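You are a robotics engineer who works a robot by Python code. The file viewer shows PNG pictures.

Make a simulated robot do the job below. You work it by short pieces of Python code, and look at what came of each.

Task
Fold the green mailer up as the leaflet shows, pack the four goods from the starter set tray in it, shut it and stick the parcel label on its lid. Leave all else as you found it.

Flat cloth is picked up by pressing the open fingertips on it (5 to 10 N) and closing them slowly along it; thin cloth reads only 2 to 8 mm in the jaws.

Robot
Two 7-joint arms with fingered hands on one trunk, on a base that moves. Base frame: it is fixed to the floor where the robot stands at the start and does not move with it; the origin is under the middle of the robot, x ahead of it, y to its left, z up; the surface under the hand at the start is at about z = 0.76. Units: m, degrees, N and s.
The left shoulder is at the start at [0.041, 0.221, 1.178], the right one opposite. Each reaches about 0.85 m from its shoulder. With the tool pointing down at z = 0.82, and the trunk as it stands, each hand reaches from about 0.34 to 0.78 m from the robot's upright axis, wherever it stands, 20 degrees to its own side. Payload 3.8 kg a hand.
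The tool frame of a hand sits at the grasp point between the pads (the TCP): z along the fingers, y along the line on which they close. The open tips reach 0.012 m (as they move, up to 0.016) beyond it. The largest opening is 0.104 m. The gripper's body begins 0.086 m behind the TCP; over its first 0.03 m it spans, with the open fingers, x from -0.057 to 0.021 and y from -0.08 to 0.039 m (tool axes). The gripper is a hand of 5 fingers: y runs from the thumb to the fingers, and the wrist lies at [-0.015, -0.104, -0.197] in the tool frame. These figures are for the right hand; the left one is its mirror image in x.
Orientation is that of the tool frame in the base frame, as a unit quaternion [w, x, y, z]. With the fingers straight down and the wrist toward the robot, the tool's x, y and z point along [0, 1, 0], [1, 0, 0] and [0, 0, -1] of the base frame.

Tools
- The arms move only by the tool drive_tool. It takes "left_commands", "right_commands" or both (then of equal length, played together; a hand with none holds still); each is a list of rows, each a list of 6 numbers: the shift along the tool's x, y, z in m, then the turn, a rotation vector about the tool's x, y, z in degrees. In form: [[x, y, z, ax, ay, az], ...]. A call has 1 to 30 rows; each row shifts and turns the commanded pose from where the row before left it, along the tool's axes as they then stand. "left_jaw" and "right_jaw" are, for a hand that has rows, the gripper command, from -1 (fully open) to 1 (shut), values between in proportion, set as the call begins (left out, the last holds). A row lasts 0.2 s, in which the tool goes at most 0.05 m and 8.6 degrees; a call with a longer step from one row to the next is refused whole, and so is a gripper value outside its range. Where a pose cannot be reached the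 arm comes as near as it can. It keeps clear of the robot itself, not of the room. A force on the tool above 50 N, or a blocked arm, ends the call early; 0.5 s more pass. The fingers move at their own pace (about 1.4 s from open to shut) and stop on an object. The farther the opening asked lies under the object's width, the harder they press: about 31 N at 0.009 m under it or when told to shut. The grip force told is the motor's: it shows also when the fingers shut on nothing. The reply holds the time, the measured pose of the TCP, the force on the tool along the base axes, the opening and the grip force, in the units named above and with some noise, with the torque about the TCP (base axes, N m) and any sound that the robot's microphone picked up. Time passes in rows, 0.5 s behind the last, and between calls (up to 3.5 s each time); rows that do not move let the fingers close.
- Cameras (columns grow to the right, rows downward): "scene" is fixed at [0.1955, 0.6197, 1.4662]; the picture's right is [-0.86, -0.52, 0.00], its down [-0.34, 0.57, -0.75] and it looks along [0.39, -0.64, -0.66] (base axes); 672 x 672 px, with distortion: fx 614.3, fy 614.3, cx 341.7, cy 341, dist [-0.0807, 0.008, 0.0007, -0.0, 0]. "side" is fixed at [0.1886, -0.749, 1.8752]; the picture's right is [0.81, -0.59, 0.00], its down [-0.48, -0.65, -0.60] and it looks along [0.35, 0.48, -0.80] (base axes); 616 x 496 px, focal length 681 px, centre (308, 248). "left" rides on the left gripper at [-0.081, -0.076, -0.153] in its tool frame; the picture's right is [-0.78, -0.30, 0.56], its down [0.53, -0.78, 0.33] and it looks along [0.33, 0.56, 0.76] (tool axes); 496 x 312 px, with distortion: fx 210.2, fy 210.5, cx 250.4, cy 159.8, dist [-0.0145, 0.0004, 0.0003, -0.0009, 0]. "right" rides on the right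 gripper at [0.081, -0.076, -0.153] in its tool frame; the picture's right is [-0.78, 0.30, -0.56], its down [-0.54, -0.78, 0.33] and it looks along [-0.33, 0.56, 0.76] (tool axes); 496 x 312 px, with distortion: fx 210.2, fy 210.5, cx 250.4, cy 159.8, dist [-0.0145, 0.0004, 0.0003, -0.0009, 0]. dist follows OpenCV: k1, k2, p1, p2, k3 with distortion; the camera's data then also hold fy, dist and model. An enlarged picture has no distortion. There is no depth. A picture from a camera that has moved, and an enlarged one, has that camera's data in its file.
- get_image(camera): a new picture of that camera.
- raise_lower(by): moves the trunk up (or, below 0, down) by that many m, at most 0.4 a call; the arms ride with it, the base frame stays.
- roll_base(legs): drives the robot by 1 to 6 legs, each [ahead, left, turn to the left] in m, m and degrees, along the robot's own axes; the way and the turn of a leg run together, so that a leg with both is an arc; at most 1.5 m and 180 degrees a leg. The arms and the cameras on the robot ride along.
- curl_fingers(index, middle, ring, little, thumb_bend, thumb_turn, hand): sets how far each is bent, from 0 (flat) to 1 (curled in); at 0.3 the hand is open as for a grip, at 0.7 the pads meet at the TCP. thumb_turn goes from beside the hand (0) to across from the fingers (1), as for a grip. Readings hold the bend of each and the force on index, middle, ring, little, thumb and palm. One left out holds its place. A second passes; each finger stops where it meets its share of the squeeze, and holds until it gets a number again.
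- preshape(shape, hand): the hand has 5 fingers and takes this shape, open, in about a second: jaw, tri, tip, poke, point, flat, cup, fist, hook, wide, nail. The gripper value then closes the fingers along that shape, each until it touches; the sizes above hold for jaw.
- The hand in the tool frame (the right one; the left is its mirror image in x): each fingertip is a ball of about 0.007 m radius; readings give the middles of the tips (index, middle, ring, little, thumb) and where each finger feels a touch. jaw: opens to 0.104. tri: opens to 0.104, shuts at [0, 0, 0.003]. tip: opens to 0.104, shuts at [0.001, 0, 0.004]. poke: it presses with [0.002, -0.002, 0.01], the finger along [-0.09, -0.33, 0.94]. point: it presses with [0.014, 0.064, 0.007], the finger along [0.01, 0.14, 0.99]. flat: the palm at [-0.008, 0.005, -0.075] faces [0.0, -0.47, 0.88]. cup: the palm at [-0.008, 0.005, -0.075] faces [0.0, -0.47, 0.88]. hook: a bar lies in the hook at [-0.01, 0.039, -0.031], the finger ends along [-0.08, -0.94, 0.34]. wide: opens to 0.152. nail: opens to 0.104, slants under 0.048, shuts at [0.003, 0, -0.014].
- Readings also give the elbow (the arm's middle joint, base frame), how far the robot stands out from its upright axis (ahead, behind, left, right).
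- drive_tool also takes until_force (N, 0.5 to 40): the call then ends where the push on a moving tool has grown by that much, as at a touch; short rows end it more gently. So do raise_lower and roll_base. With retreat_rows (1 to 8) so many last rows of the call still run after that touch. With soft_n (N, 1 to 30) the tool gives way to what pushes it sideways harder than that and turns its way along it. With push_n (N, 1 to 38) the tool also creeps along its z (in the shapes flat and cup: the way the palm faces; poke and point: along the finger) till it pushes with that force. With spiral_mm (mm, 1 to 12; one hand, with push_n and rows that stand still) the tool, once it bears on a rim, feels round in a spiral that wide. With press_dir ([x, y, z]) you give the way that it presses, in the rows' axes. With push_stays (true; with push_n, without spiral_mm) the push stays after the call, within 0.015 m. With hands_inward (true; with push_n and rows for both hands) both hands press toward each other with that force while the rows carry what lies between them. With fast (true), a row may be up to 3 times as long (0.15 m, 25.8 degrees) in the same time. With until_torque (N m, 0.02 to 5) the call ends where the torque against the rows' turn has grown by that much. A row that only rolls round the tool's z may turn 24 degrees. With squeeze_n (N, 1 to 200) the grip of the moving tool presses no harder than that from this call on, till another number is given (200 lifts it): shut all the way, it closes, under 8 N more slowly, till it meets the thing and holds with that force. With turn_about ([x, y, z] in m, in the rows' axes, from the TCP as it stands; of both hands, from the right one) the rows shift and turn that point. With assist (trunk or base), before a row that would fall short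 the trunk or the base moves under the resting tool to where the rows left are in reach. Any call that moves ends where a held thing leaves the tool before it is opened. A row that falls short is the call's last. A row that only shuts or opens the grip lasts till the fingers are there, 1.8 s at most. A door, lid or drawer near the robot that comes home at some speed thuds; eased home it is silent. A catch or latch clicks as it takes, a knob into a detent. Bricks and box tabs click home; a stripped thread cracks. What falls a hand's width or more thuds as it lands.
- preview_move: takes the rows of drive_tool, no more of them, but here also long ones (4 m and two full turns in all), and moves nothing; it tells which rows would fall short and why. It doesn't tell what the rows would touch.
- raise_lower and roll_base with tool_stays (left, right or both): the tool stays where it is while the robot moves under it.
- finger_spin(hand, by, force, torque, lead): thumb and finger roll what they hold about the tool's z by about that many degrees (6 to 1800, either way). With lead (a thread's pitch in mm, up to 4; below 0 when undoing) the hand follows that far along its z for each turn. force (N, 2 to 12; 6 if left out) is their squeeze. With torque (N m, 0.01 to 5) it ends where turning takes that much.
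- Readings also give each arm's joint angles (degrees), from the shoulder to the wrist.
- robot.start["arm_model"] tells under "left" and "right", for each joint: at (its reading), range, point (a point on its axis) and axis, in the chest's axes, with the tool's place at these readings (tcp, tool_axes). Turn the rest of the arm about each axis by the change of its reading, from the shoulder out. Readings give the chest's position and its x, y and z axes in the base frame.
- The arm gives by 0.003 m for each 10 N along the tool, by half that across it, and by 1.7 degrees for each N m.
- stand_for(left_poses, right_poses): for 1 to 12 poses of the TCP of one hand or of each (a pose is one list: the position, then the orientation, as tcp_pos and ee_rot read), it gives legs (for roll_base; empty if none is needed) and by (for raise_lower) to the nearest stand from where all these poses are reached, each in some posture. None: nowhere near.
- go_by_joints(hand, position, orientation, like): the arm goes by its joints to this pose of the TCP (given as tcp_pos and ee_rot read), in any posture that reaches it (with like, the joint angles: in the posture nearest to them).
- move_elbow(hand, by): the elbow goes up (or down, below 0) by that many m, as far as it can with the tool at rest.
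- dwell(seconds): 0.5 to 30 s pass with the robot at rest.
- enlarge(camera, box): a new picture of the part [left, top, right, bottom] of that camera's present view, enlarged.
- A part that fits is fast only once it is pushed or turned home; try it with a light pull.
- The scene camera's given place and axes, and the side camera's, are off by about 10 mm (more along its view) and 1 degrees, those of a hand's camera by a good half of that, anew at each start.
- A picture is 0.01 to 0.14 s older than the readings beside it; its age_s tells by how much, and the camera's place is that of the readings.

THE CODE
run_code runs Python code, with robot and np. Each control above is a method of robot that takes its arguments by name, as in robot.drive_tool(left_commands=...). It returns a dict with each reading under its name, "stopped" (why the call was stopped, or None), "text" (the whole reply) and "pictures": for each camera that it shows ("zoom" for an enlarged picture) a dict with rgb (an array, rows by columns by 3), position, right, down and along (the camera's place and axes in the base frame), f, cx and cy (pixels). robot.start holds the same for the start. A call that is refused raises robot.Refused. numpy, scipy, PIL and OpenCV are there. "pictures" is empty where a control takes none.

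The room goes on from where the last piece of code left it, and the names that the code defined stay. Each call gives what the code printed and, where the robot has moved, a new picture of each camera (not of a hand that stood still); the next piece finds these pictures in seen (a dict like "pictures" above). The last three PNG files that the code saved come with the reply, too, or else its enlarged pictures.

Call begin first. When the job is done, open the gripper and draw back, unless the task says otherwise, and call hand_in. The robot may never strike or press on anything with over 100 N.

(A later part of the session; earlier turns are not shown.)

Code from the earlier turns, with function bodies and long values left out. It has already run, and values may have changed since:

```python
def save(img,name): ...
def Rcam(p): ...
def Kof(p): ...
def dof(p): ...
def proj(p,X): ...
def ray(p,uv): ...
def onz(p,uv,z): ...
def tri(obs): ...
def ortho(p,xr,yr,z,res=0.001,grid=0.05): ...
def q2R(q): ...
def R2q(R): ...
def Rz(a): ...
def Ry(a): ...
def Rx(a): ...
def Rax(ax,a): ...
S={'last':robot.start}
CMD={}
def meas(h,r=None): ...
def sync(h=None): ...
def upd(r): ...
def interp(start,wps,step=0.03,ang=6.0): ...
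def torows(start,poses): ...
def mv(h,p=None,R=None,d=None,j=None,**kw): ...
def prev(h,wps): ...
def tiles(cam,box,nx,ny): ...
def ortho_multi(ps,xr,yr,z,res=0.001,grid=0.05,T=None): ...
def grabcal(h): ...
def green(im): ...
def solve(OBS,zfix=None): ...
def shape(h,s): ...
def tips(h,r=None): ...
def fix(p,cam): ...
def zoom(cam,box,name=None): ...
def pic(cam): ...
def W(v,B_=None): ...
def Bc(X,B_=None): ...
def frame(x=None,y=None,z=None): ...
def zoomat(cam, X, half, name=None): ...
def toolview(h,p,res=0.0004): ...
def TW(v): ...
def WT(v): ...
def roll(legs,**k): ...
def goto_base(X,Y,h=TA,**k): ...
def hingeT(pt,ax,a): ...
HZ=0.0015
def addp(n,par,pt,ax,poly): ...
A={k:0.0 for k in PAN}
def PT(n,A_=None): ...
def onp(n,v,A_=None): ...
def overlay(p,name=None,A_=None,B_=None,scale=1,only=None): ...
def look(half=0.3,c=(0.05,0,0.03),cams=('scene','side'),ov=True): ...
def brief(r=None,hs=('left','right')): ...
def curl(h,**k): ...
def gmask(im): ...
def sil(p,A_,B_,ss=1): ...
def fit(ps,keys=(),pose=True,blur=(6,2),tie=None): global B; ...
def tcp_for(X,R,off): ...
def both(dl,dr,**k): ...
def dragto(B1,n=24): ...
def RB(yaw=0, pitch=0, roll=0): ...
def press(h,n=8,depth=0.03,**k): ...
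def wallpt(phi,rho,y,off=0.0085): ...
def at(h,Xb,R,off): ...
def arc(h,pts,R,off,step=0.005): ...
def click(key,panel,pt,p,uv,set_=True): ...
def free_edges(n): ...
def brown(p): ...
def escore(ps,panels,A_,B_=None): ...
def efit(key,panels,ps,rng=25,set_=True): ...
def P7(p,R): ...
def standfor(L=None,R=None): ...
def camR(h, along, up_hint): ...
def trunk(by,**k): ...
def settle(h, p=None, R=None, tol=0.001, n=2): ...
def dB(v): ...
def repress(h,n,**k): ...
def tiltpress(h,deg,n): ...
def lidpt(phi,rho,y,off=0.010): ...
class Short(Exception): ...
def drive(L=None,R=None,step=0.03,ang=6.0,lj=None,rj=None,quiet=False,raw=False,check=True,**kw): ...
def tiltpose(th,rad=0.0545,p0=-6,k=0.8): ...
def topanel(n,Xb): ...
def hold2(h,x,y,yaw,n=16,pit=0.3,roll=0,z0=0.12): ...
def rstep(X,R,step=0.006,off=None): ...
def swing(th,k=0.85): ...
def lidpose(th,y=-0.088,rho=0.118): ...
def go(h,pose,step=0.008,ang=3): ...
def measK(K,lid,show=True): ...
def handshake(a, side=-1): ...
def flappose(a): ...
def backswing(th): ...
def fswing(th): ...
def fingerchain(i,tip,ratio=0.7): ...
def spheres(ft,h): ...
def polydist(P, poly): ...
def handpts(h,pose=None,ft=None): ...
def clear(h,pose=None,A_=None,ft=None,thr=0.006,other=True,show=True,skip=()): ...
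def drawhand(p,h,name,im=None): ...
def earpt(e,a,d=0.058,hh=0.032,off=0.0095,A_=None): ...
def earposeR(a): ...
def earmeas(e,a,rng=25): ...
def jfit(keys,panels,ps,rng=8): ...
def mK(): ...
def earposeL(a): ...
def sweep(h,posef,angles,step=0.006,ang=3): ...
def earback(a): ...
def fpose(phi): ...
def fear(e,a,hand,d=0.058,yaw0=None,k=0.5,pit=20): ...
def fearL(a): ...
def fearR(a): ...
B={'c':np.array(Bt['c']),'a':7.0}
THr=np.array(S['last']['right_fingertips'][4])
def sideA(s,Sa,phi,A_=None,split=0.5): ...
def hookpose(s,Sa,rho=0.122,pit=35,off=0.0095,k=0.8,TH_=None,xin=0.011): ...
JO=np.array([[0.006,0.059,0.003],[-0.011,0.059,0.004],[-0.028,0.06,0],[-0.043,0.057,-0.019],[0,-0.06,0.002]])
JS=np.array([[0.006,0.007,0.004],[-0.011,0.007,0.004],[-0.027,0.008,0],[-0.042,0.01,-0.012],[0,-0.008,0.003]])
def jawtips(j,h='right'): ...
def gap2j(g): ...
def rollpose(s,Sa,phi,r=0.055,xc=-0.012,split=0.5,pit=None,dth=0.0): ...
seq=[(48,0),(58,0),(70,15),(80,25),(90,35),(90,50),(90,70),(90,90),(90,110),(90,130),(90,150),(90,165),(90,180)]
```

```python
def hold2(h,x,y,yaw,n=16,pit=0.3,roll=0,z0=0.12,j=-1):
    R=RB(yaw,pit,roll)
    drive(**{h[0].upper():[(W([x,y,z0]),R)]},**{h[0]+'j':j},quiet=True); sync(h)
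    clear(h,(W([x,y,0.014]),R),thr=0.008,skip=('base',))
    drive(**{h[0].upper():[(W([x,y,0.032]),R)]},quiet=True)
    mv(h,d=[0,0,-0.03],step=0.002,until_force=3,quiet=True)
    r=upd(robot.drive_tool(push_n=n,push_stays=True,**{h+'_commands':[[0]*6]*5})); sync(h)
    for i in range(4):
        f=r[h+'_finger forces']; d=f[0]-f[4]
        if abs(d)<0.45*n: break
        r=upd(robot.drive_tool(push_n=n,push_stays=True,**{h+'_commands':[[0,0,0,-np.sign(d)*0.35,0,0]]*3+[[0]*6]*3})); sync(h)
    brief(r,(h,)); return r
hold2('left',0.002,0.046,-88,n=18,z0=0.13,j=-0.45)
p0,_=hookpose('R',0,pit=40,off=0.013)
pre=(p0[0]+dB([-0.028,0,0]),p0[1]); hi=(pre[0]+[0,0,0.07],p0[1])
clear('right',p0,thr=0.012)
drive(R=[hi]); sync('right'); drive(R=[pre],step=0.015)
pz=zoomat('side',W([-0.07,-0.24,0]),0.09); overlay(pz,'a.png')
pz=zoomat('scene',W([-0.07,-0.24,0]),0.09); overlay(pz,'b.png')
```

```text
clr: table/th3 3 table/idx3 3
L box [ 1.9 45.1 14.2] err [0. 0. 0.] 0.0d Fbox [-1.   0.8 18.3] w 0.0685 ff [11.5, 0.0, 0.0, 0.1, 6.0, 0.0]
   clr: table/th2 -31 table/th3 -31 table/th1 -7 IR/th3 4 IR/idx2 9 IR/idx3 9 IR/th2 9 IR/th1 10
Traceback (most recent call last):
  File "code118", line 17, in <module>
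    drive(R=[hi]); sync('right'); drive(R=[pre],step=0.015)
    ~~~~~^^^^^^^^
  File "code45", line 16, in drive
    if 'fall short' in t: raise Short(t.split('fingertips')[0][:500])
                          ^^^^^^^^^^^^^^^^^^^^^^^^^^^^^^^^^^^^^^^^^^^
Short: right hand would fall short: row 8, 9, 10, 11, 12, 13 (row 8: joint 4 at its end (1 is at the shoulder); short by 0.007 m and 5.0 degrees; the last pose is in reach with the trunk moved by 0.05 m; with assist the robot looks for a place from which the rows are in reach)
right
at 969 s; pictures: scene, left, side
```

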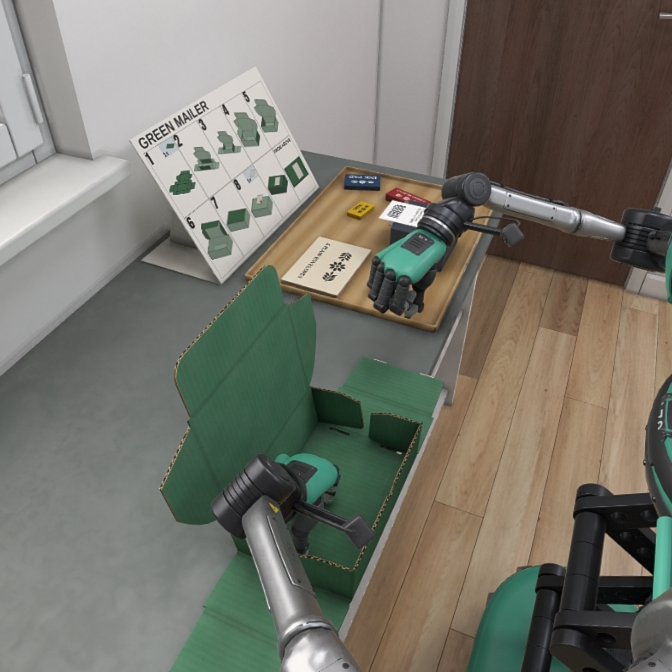

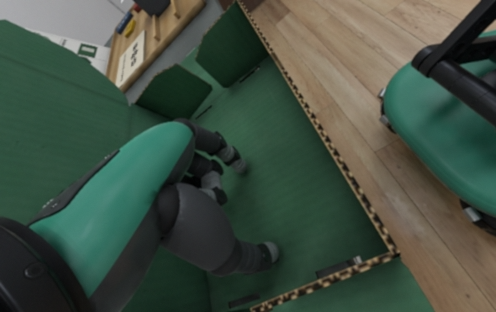

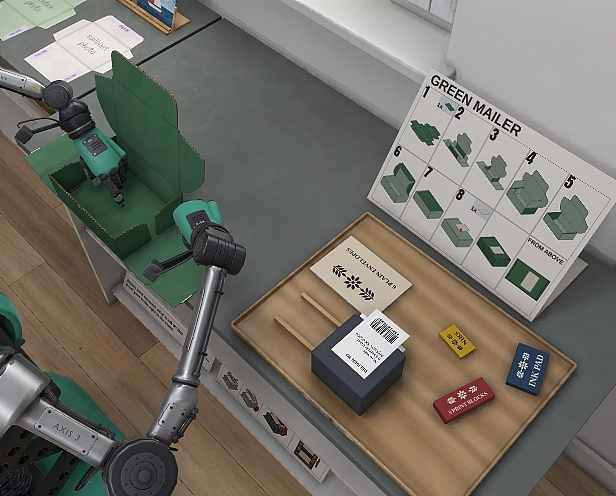

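```python
mv('left',d=[0,0,0.025],step=0.006); sync('left')
goto_base(-0.06,0.075,tool_stays='both')
hi=(pre[0]+[0,0,0.05],p0[1])
print(prev('right',[hi,pre,p0]+[hookpose('R',a,pit=40)[0] for a in (20,40,60,75,88)])[:300])
print(prev('right',[rollpose('R',a,ph)[0] for a,ph in seq])[:300])
print(prev('left',[(W([0,0.05,0.011]),RB(-88))])[:300])
```

```text
L box [ 0.6 47.3 30.6] err [-1.5  2.  -8.6] 0.2d Fbox [ 0.1  0.2 -1. ] w 0.0776 ff [0.0, 0.0, 0.0, 0.1, 0.0, 0.1]
base [-0.0667, 0.064, 8.4] None
every row is in reach
right fingertips at the last pose, as now bent (base frame): [[0.379, 0.139, 0.881], [0.386, 0.143, 0.895], [0.378, 0.145, 0.911], [0.372, 0.148, 0.923], [0.393, 0.103, 0.884]]
every row is in reach
right fingertips at the last pose, as now bent (base frame): [[0.436, 0.103, 0.838], [0.449, 0.112, 0.835], [0.465, 0.112, 0.844], [0.476, 0.112, 0.851], [0.443, 0.083, 0.806]]
every row is in reach
left fingertips at the last pose, as now bent (base frame): [[0.439, 0.231, 0.767], [0.44, 0.281, 0.818], [0.455, 0.286, 0.827], [0.467, 0.289, 0.833], [0.425, 0.32, 0.768]]
at 972 s; pictures: scene, left, side
```

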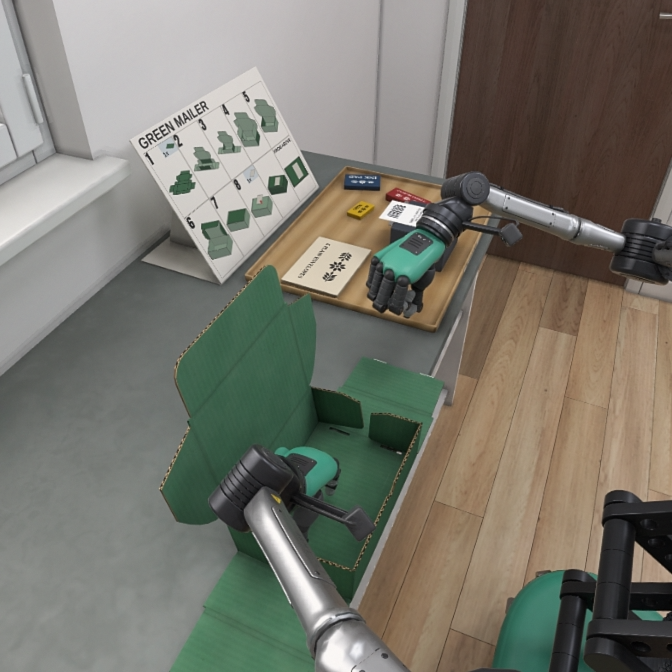

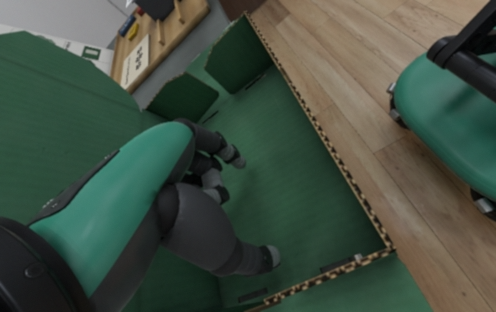

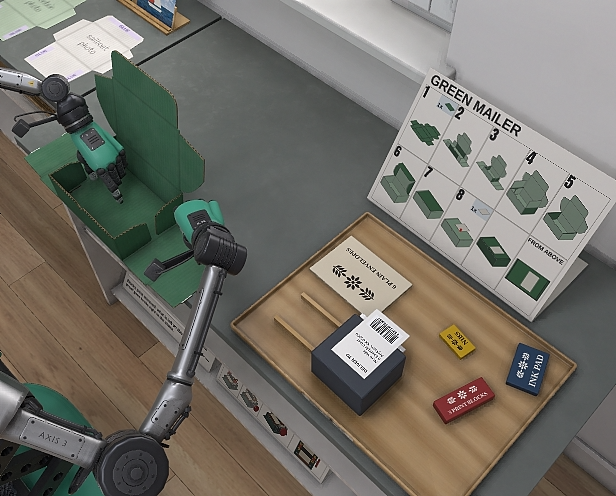

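```python
hold2('left',0.002,0.046,-88,n=18,z0=0.036,j=-0.45)
drive(R=[(hi[0]+[0,0,0.03],hi[1]),hi]); sync('right'); drive(R=[pre],step=0.015)
pz=zoomat('side',W([-0.07,-0.24,0]),0.09); overlay(pz,'a.png')
pz=zoomat('scene',W([-0.07,-0.24,0]),0.09); overlay(pz,'b.png')
print(Bc(tips('right'))*1000)
```

```text
clr: table/th3 2 table/idx3 3
L box [ 2.9 44.  14. ] err [0. 0. 0.] 0.0d Fbox [-2.9  0.5 17.5] w 0.0747 ff [5.4, 0.0, 0.0, 0.0, 12.5, 0.0]
Traceback (most recent call last):
  File "code120", line 2, in <module>
    drive(R=[(hi[0]+[0,0,0.03],hi[1]),hi]); sync('right'); drive(R=[pre],step=0.015)
    ~~~~~^^^^^^^^^^^^^^^^^^^^^^^^^^^^^^^^^
  File "code45", line 16, in drive
    if 'fall short' in t: raise Short(t.split('fingertips')[0][:500])
                          ^^^^^^^^^^^^^^^^^^^^^^^^^^^^^^^^^^^^^^^^^^^
Short: right hand would fall short: row 11, 12 (row 11: joint 4 at its end (1 is at the shoulder); short by 0.003 m and 2.0 degrees; another posture of the arm reaches the last pose; with assist the robot looks for a place from which the rows are in reach)
right
at 978 s; pictures: scene, left, side
```

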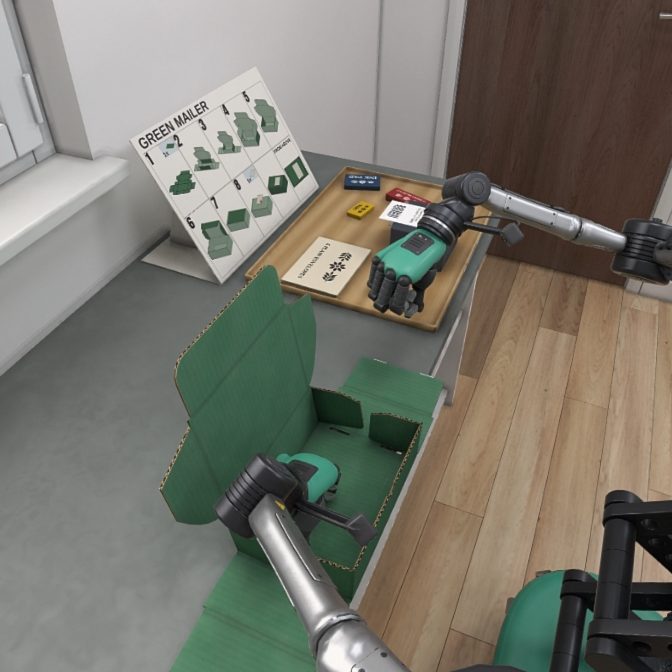

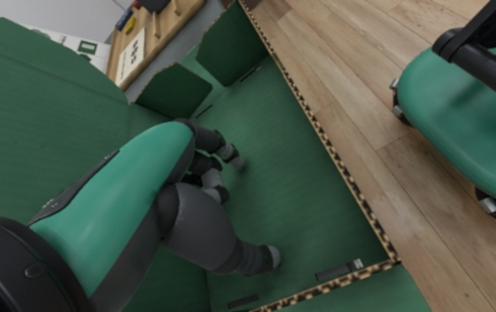

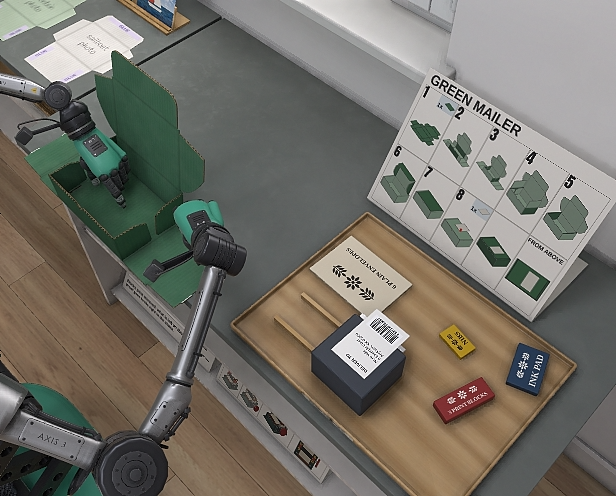

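```python
for q in interp(CMD['right'],[hi],0.03,12): clear('right',q,thr=0.008)
drive(R=[hi]); sync('right'); drive(R=[pre],step=0.015)
pz=zoomat('side',W([-0.07,-0.24,0]),0.09); overlay(pz,'a.png')
pz=zoomat('scene',W([-0.07,-0.24,0]),0.09); overlay(pz,'b.png')
print(Bc(tips('right'))*1000)
```

```text
clr: 
   clr: 
   clr: 
   clr: 
   clr: 
   clr: 
   clr: 
R box [ -55.6 -241.    45. ] err [ 1.  -0.4 -0.2] 0.3d Fbox [ 1.5 -0.5 -0.5] w 0.0237 ff [0.0, 0.0, 0.1, 0.1, 0.1, 0.0]
R box [ -55.9 -240.5   -5.7] err [ 0.6  0.1 -0.9] 0.2d Fbox [ 0.1 -0.2 -0.8] w 0.0237 ff [0.0, 0.0, 0.1, 0.0, 0.0, 0.0]
[[ -96.5395 -235.7961   23.5528]
 [ -89.4896 -249.4228   27.3661]
 [ -97.7851 -264.9184   31.874 ]
 [-102.5622 -276.4202   35.9455]
 [ -88.4041 -239.9066  -12.4473]]
at 983 s; pictures: scene, right, side, a.png, b.png
```

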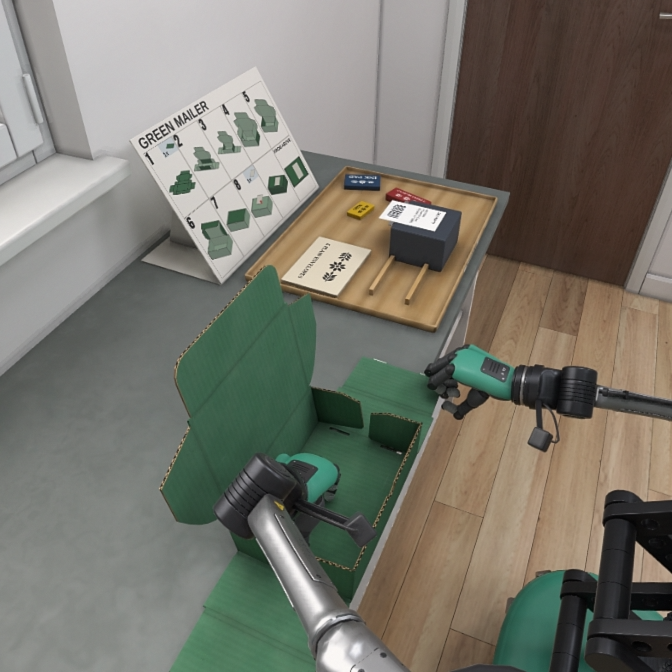

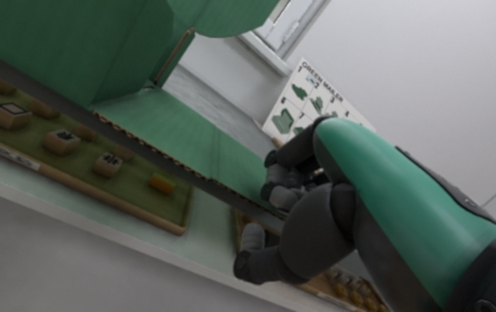

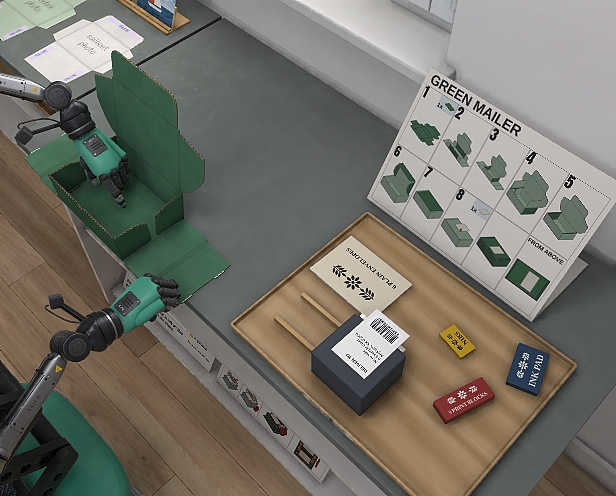

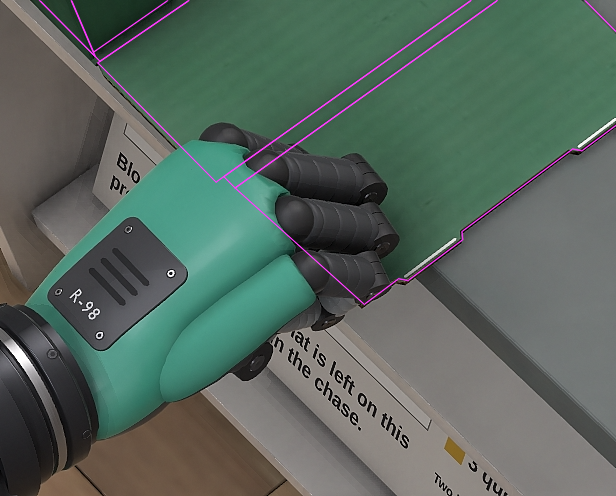

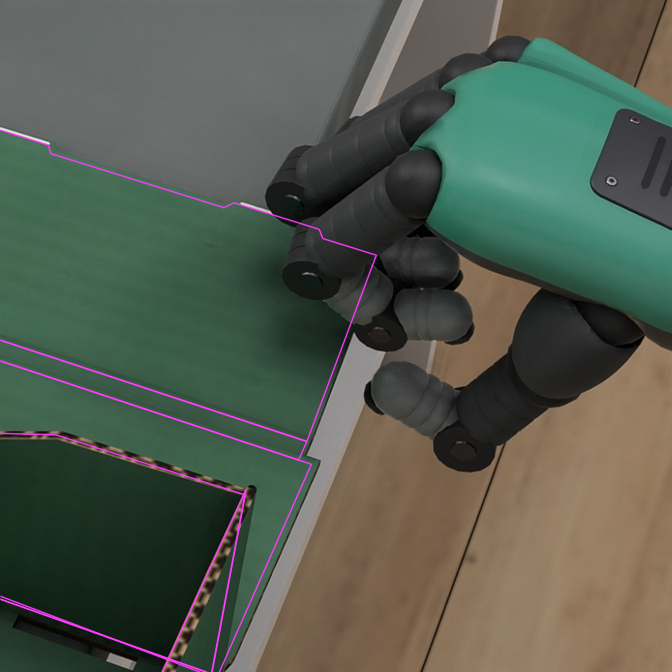

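```python
drive(R=[p0],step=0.005,until_force=4)
hp=lambda a: hookpose('R',a,pit=40)
sweep('right',hp,[0,6,14,24,34,44])
def sidemeas(s,Sa,phi,split=0.5,rng=12,cams=('scene','side')):
    sg=1 if s=='L' else -1
    A.update(sideA(s,Sa,phi,split=split))
    c=onp('S'+s,[0,sg*0.19,HZ])
    Ls=[zoomat(c_,W(c),0.13) for c_ in cams]
    efit('S'+s,['S'+s],Ls,rng=rng)
    jfit(('P'+s,'I'+s),['P'+s,'I'+s],Ls,rng=rng)
    for p,n in zip(Ls,('a.png','b.png','c.png')): overlay(p,n)
    return Ls
Ls=sidemeas('R',44,22)
```

```text
R box [ -27.7 -241.8   -6.3] err [ 1.  -1.2 -1.5] 0.2d Fbox [-1.1 -0.3  0.2] w 0.0237 ff [0.0, 0.0, 0.0, 0.0, 0.0, 0.0]
0 [0.1, 0.0, 0.0, 0.0, 0.0, 0.0] [-0.1  0.3 -0.1] err [1.  0.5 0.6] hold [4.8, 0.0, 0.0, 0.0, 12.6, 0.1]  
6 [0.0, 0.0, 0.0, 0.1, 0.6, 0.0] [0.4 0.5 0.1] err [-0.1  0.3 -1.3] hold [5.8, 0.0, 0.0, 0.0, 12.2, 0.1]  
14 [0.1, 0.1, 0.1, 0.0, 1.0, 0.1] [ 0.3 -0.6 -0.8] err [ 0.2  0.  -0.1] hold [5.1, 0.0, 0.1, 0.1, 13.1, 0.0]  
24 [0.0, 0.1, 0.0, 0.1, 1.2, 0.0] [-0.6 -0.6 -1.1] err [ 0.8 -1.3 -0.9] hold [6.6, 0.0, 0.0, 0.0, 10.8, 0.1]  
34 [0.0, 0.0, 0.0, 0.1, 1.0, 0.0] [-0.1 -1.4  0.1] err [ 0.7 -0.5  0.3] hold [3.0, 0.0, 0.0, 0.0, 14.0, 0.0]  
44 [0.0, 0.0, 0.0, 0.0, 1.2, 0.0] [ 0.1 -2.2  0.6] err [-0.4  0.3  1.6] hold [1.1, 0.0, 0.1, 0.1, 16.1, 0.0]  
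SR = 50.0 per view [32. 50.] [0.02 0.23]
{'PR': 14.6, 'IR': -11.1} 0.62
at 992 s; pictures: scene, right, side, a.png, b.png
```

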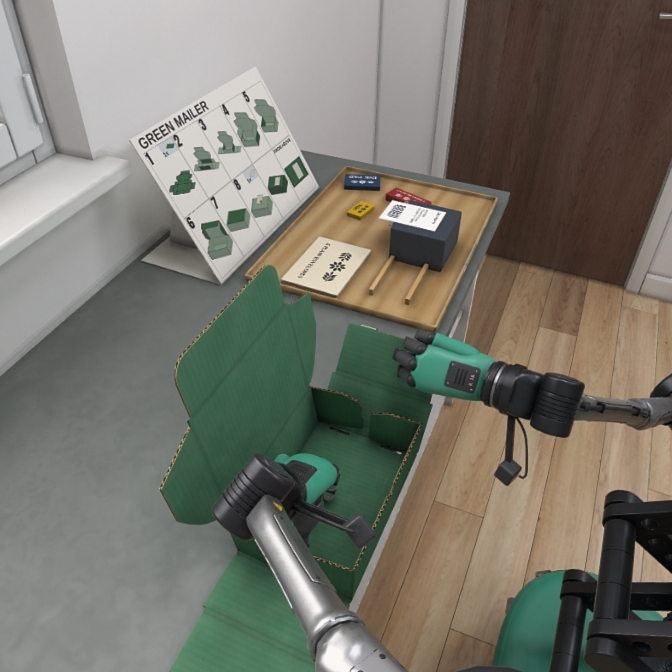

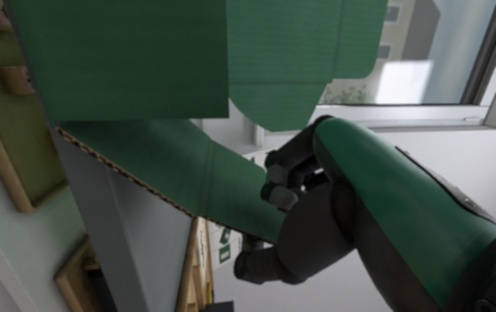

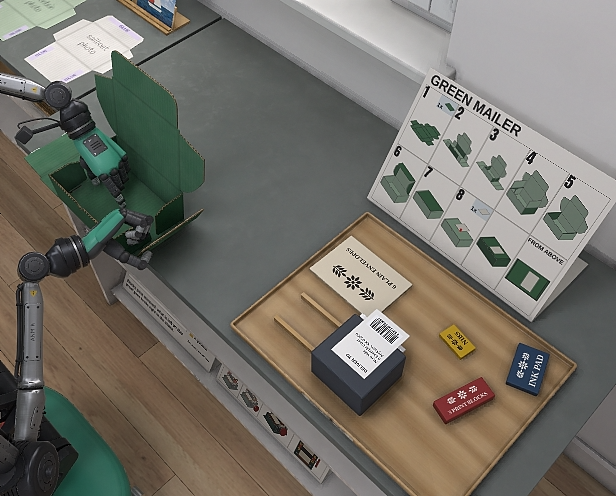

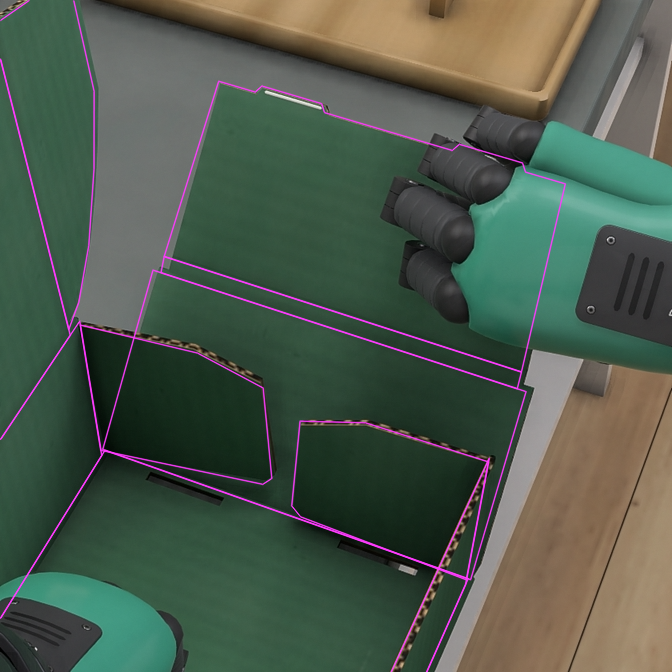

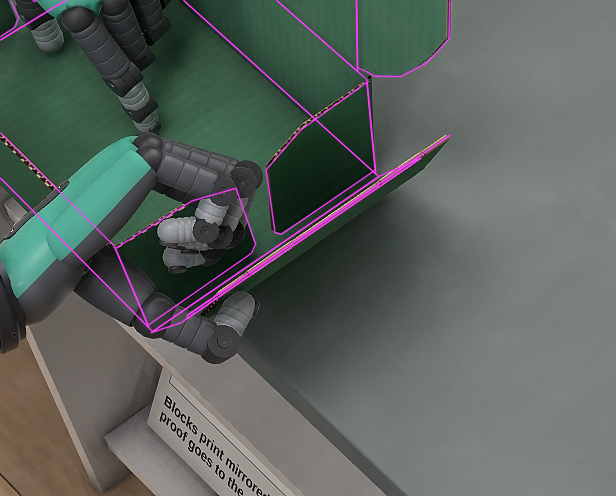

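```python
def rebal(h,n=18,fr=0.6,it=4):
    for i in range(it):
        f=S['last'][h+'_finger forces']; d=f[0]/(f[0]+f[4]+1e-6)-fr
        if abs(d)<0.17: break
        r=upd(robot.drive_tool(push_n=n,push_stays=True,**{h+'_commands':[[0,0,0,-np.sign(d)*0.35,0,0]]*3+[[0]*6]*3})); sync(h)
        print('rebal',r[h+'_finger forces'])
rebal('left')
def hookpose(s,Sa,rho=0.122,pit=40,off=0.0095,k=0.9,TH_=None,xin=0.012,phi=None):
    sg=1 if s=='L' else -1; h='left' if s=='L' else 'right'
    if phi is None: phi=min(Sa,35)/35*4
    A_=sideA(s,Sa,phi if Sa>0 else 0)
    X=onp('I'+s,[-0.072+xin,sg*(0.118+rho),HZ-off],A_)
    R=Rz(B['a'])@Rx(sg*k*max(0,Sa+phi))@Rz(-B['a'])@RB(0,pit)
    return at(h,X,R,TH_ if TH_ is not None else THr),A_
hp=lambda a: hookpose('R',a)
for a in (58,70,80,88):
    p,A_=hp(a); print(a,np.round(Bc(p[0]),3),end=''); clear('right',p,A_,thr=0.012)
sweep('right',hp,[58,66,74,82,88])
Ls=sidemeas('R',86,6)
```

```text
rebal [13.3, 0.1, 0.0, 0.0, 5.6, 0.0]
58 [-0.028 -0.183  0.106]   clr: IR/th3 1 IR/th2 7 IR/th1 10
70 [-0.028 -0.16   0.118]   clr: IR/th3 1 IR/th2 6 IR/th1 10
80 [-0.028 -0.139  0.123]   clr: IR/th3 1 IR/th2 6 IR/th1 10
88 [-0.028 -0.122  0.125]   clr: IR/th3 1 IR/th2 6 IR/th1 10 IR/ring2 12 IR/ring3 12
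58 [0.1, 0.1, 0.0, 0.1, 1.0, 0.0] [-0.5 -0.5  0.3] err [ 1.2 -2.  -0.6] hold [11.4, 0.1, 0.0, 0.0, 7.9, 0.1]  
66 [0.1, 0.0, 0.1, 0.0, 0.9, 0.0] [ 0.5 -1.3  0.9] err [ 0.9 -1.6 -1.2] hold [8.3, 0.1, 0.0, 0.0, 9.3, 0.0]  
74 [0.0, 0.1, 0.0, 0.1, 1.0, 0.0] [-0.1 -1.8 -0.8] err [ 0.1 -0.1 -0.8] hold [10.1, 0.1, 0.0, 0.0, 7.6, 0.0]  
82 [0.0, 0.1, 0.1, 0.0, 0.7, 0.0] [ 0.6 -0.8 -0.1] err [-0.6 -1.   0.3] hold [6.6, 0.0, 0.1, 0.0, 10.8, 0.0]  
88 [0.0, 0.1, 0.0, 0.0, 0.8, 0.0] [ 1.  -0.2 -0.1] err [-0.4 -1.1 -0.2] hold [10.4, 0.1, 0.0, 0.0, 7.4, 0.1]  
SR = 90.0 per view [74.  90.5] [0.02 0.06]
{'PR': -29.1, 'IR': 31.4} 0.59
at 999 s; pictures: scene, right, left, side, a.png, b.png
```

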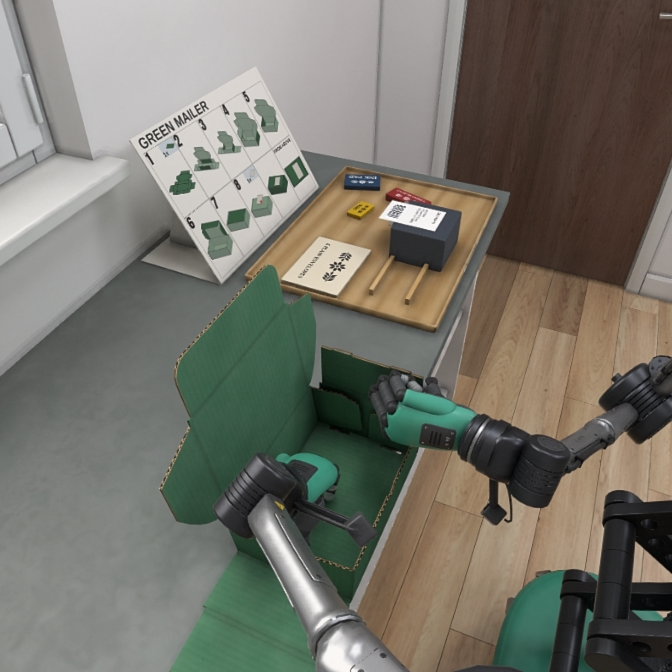

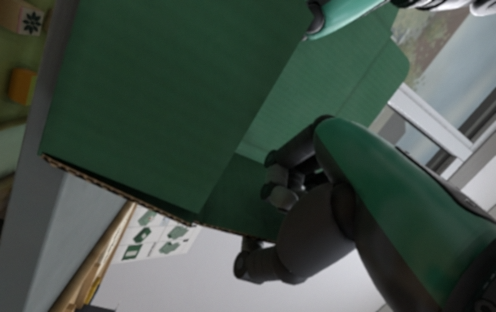

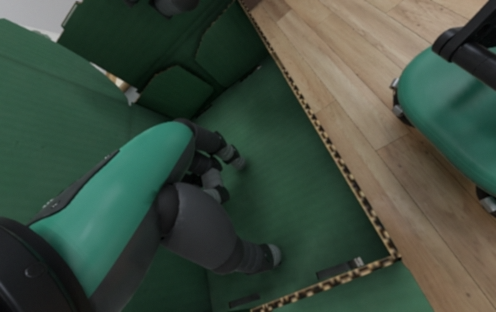

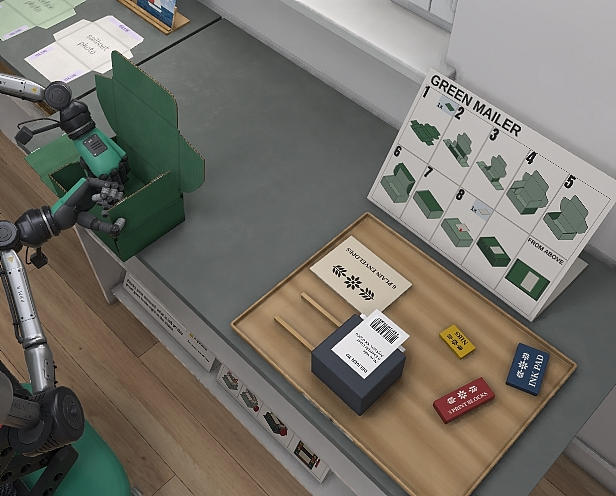

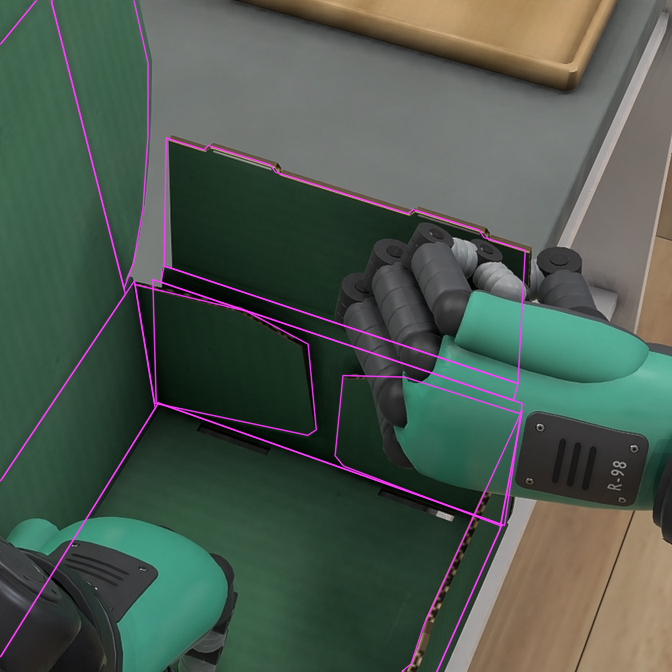

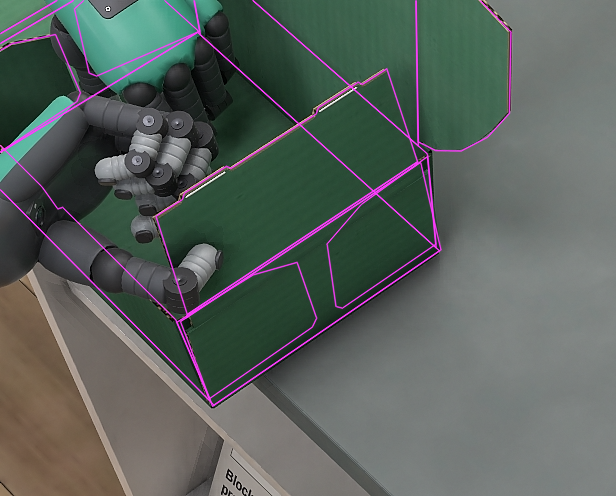

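```python
sweep('right',hp,[90,80,70,62,56,52])
mv('right',d=dB([-0.028,0,0]),step=0.008)
Ls=sidemeas('R',58,0)
```

```text
90 [0.0, 0.0, 0.0, 0.0, 0.9, 0.0] [-0.9 -1.2  0.6] err [ 0.5  0.6 -0.5] hold [10.3, 0.0, 0.1, 0.0, 6.9, 0.0]  
80 [0.0, 0.0, 0.0, 0.0, 0.4, 0.1] [-0.   0.6  0.6] err [-0.2 -0.8 -0.3] hold [8.2, 0.0, 0.0, 0.0, 9.1, 0.0]  
70 [0.1, 0.0, 0.0, 0.0, 0.3, 0.1] [0.4 0.5 0.2] err [ 0.9 -0.1 -0.2] hold [10.8, 0.0, 0.0, 0.0, 6.8, 0.0]  
62 [0.0, 0.1, 0.0, 0.1, 0.4, 0.1] [ 0.3  0.2 -0.1] err [ 0.7 -1.1 -1.7] hold [7.2, 0.0, 0.0, 0.1, 10.2, 0.0]  
56 [0.0, 0.0, 0.0, 0.1, 0.0, 0.2] [-0.7 -0.4 -0.9] err [ 1.9 -1.5  0.1] hold [10.1, 0.1, 0.0, 0.1, 7.0, 0.1]  
52 [0.0, 0.0, 0.0, 0.1, 0.0, 0.0] [-0.3 -0.4 -0.7] err [-1.3 -0.2  1.3] hold [10.8, 0.1, 0.0, 0.0, 6.6, 0.0]  
R box [ -56.5 -194.    99. ] err [-0.9 -0.4  0.2] 0.3d Fbox [0.4 0.3 0.2] w 0.0234 ff [0.1, 0.1, 0.1, 0.0, 0.0, 0.1]
SR = 55.5 per view [46.  55.5] [0.02 0.28]
{'PR': 1.9, 'IR': 0.4} 0.58
at 1007 s; pictures: scene, right, side, a.png, b.png
```

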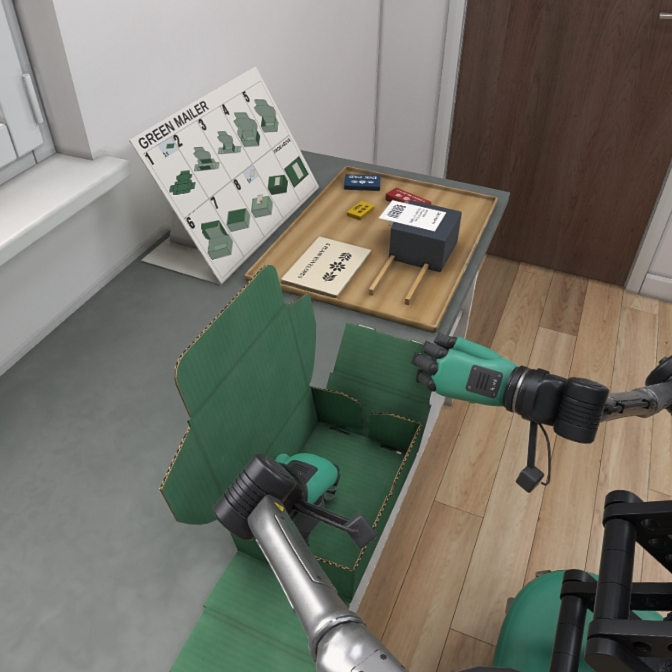

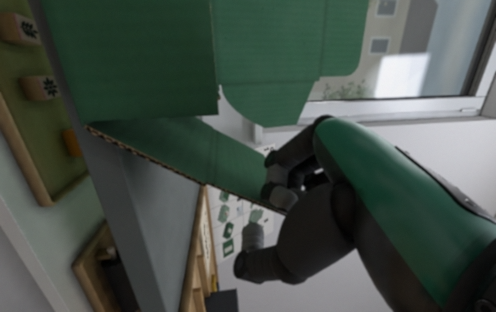

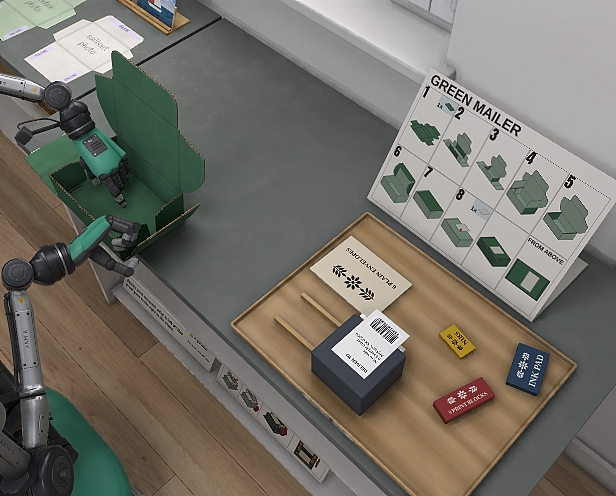

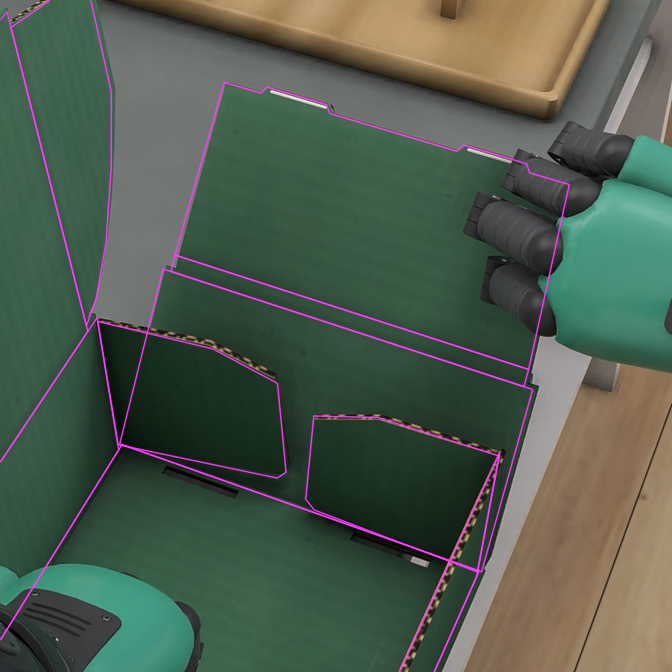

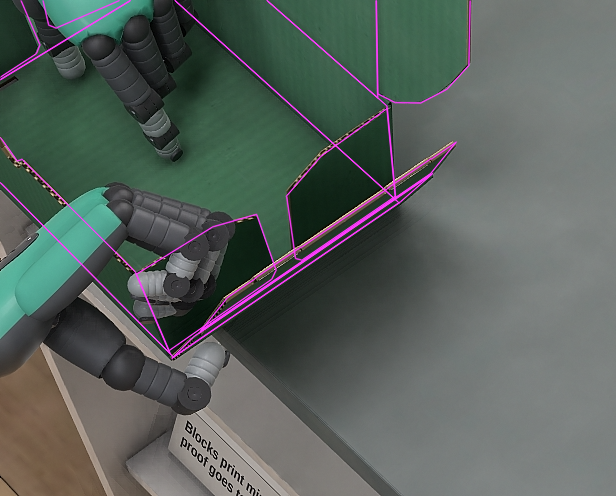

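```python
A['PR']=1;A['IR']=1
pa,A_,j,ft=rollpose('R',56,2)
app=(pa[0]+dB([0,-0.03,0.012]),pa[1])
p1=(CMD['right'][0]+dB([-0.028,-0.0,0.0]),CMD['right'][1])
p2=(W([-0.08,-0.30,0.10]),RB(30,35,-20))
p3=(W([-0.03,-0.32,0.10]),pa[1])
path=interp(CMD['right'],[p1,p2,p3],0.03,10)
for q in path: print(np.round(Bc(q[0]),3),end=''); clear('right',q,thr=0.01)
print(prev('right',path+[app,pa])[:300])
clear('right',app,ft=ft,thr=0.02)
```

```text
[-0.084 -0.194  0.099]   clr: 
[-0.083 -0.22   0.099]   clr: IR/mid1 3 IR/mid2 3
[-0.082 -0.247  0.099]   clr: 
[-0.081 -0.273  0.1  ]   clr: 
[-0.08 -0.3   0.1 ]   clr: 
[-0.074 -0.303  0.1  ]   clr: 
[-0.068 -0.305  0.1  ]   clr: 
[-0.061 -0.308  0.1  ]   clr: 
[-0.055 -0.31   0.1  ]   clr: 
[-0.049 -0.312  0.1  ]   clr: 
[-0.042 -0.315  0.1  ]   clr: 
[-0.036 -0.318  0.1  ]   clr: 
[-0.03 -0.32  0.1 ]   clr: 
right hand would fall short: row 2, 3, 4, 5, 6, 7, 8, 9, 10, 11, 12, 13, 14, 15 (row 2: joint 4 at its end (1 is at the shoulder); short by 0.003 m and 1.0 degrees; another posture of the arm reaches the last pose; with assist the robot looks for a place from which the rows are in reach)
right finge
   clr: IR/mid3 19 IR/idx3 19
at 1007 s; pictures: scene, side
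```

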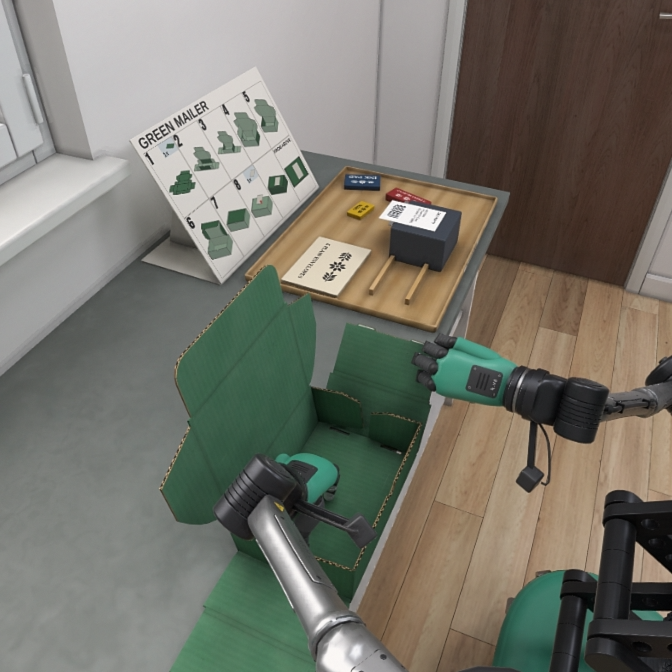

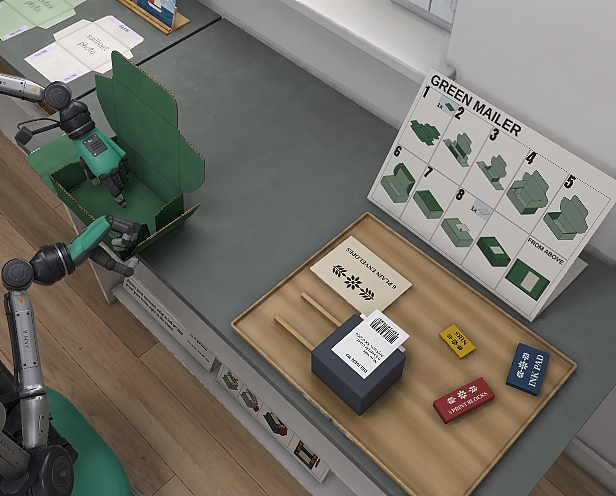

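```python
def roll_x(a): return Rz(B['a'])@Rx(a)@Rz(-B['a'])
R0=CMD['right'][1]
opts={
 'low':[(W([-0.088,-0.194,0.092]),R0),(W([-0.092,-0.235,0.045]),roll_x(-25)@RB(0,48)),(W([-0.08,-0.30,0.045]),RB(35,50)),(W([-0.05,-0.32,0.07]),RB(70,52)),(W([-0.02,-0.31,0.09]),pa[1])],
 'yawfirst':[(W([-0.088,-0.194,0.092]),R0),(W([-0.10,-0.22,0.07]),roll_x(-20)@RB(35,45)),(W([-0.08,-0.30,0.06]),RB(60,50)),(W([-0.02,-0.31,0.09]),pa[1])]}
for k,w in opts.items():
    path=interp(CMD['right'],w,0.03,10); print(k,len(path))
    for q in path:
        s_=clear('right',q,thr=0.008,show=False)
        if s_: print(np.round(Bc(q[0]),3),s_)
    print(prev('right',path+[app,pa])[:260])
```

```text
low 17
[-0.089 -0.208  0.076] IR/mid1 8 IR/mid2 8
every row is in reach
right fingertips at the last pose, as now bent (base frame): [[0.456, -0.06, 0.846], [0.469, -0.052, 0.851], [0.486, -0.058, 0.854], [0.497, -0.064, 0.856], [0.458, -0.042, 0.812]]
yawfirst 15
right hand would fall short: row 4, 5, 6, 7, 8, 9, 10, 11, 12, 13, 14, 15, 16, 17 (row 4: joint 4 at its end (1 is at the shoulder); short by 0.007 m and 8.0 degrees; another posture of the arm reaches the last pose; with assist the robot looks for a place fro
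at 1007 s; pictures: scene, side
```

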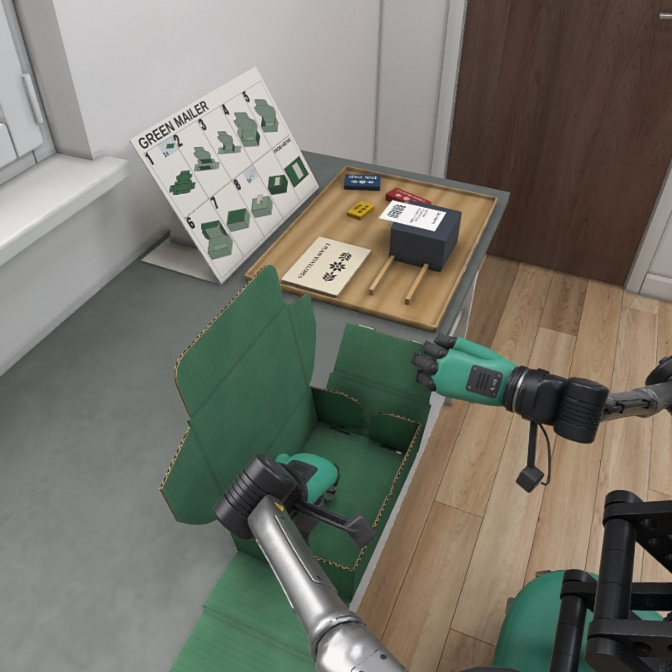

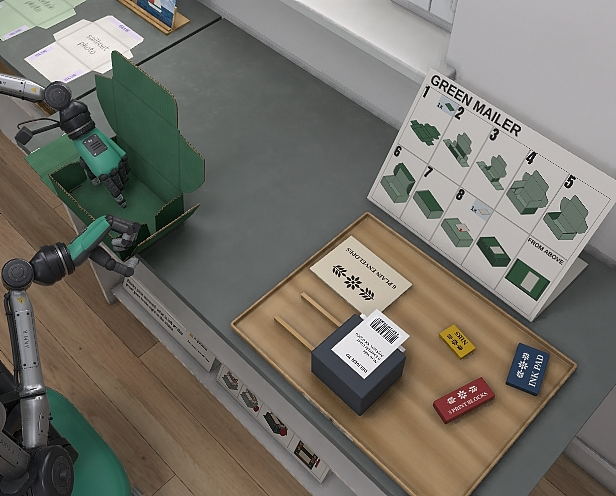

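```python
w=opts['low'][:3]+[(W([-0.06,-0.305,0.075]),RB(70,52)),(W([-0.05,-0.285,0.095]),pa[1])]
drive(R=w,step=0.025,ang=6); sync('right')
shape('right','jaw')
r=upd(robot.drive_tool(right_commands=[[0]*6]*2,right_jaw=-1,squeeze_n=20))
print(r['right_fingertips'], r['right_elbow'], r['right_joints'] if 'right_joints' in r else list(r))
print(prev('right',[app]+[rollpose('R',a,ph)[0] for a,ph in seq[1:]])[:260])
```

```text
R box [ -50.7 -285.5   95.5] err [-0.6 -0.6  0.5] 0.4d Fbox [-0.5 -0.9 -1.1] w 0.0234 ff [0.1, 0.0, 0.0, 0.0, 0.1, 0.0]
right jaw bend [0.34, 0.36, 0.35, 0.39, 0.34, 0.97] tips [[0.0057, 0.0513, 0.0047], [-0.0112, 0.0506, 0.0052], [-0.0281, 0.0528, 0.0014], [-0.0432, 0.0502, -0.0151], [0.0006, -0.0566, 0.002]]
[[0.0062, 0.0578, 0.0028], [-0.0109, 0.0595, 0.0045], [-0.0277, 0.0591, -0.0001], [-0.0429, 0.0568, -0.0191], [0.0003, -0.0586, 0.0027]] [0.1421, -0.3503, 0.8951] ['stopped', 'text', 'clock', 'left_tcp_pos', 'left_ee_rot', 'left_force', 'left_mean force', 'left_still pressing with', 'left_wrist_torque', 'left_width', 'left_gripper_force', 'left_shape', 'left_bend', 'left_finger forces', 'left_fingertips', 'left_touch', 'left_joint angles', 'left_elbow', 'right_tcp_pos', 'right_ee_rot', 'right_force', 'right_mean force', 'right_wrist_torque', 'right_width', 'right_gripper_force', 'right_shape', 'right_bend', 'right_finger forces', 'right_fingertips', 'right_joint angles', 'right_elbow', "right joints allow a turn about the tool's z of", 'trunk travel left (down, up)', 'robot x, y, heading', 'stands out', 'chest position', 'chest axes', 'pictures']
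every row is in reach
right fingertips at the last pose, as now bent (base frame): [[0.427, 0.168, 0.779], [0.444, 0.171, 0.778], [0.461, 0.174, 0.782], [0.476, 0.175, 0.801], [0.447, 0.053, 0.792]]
at 1014 s; pictures: scene, right, side
```

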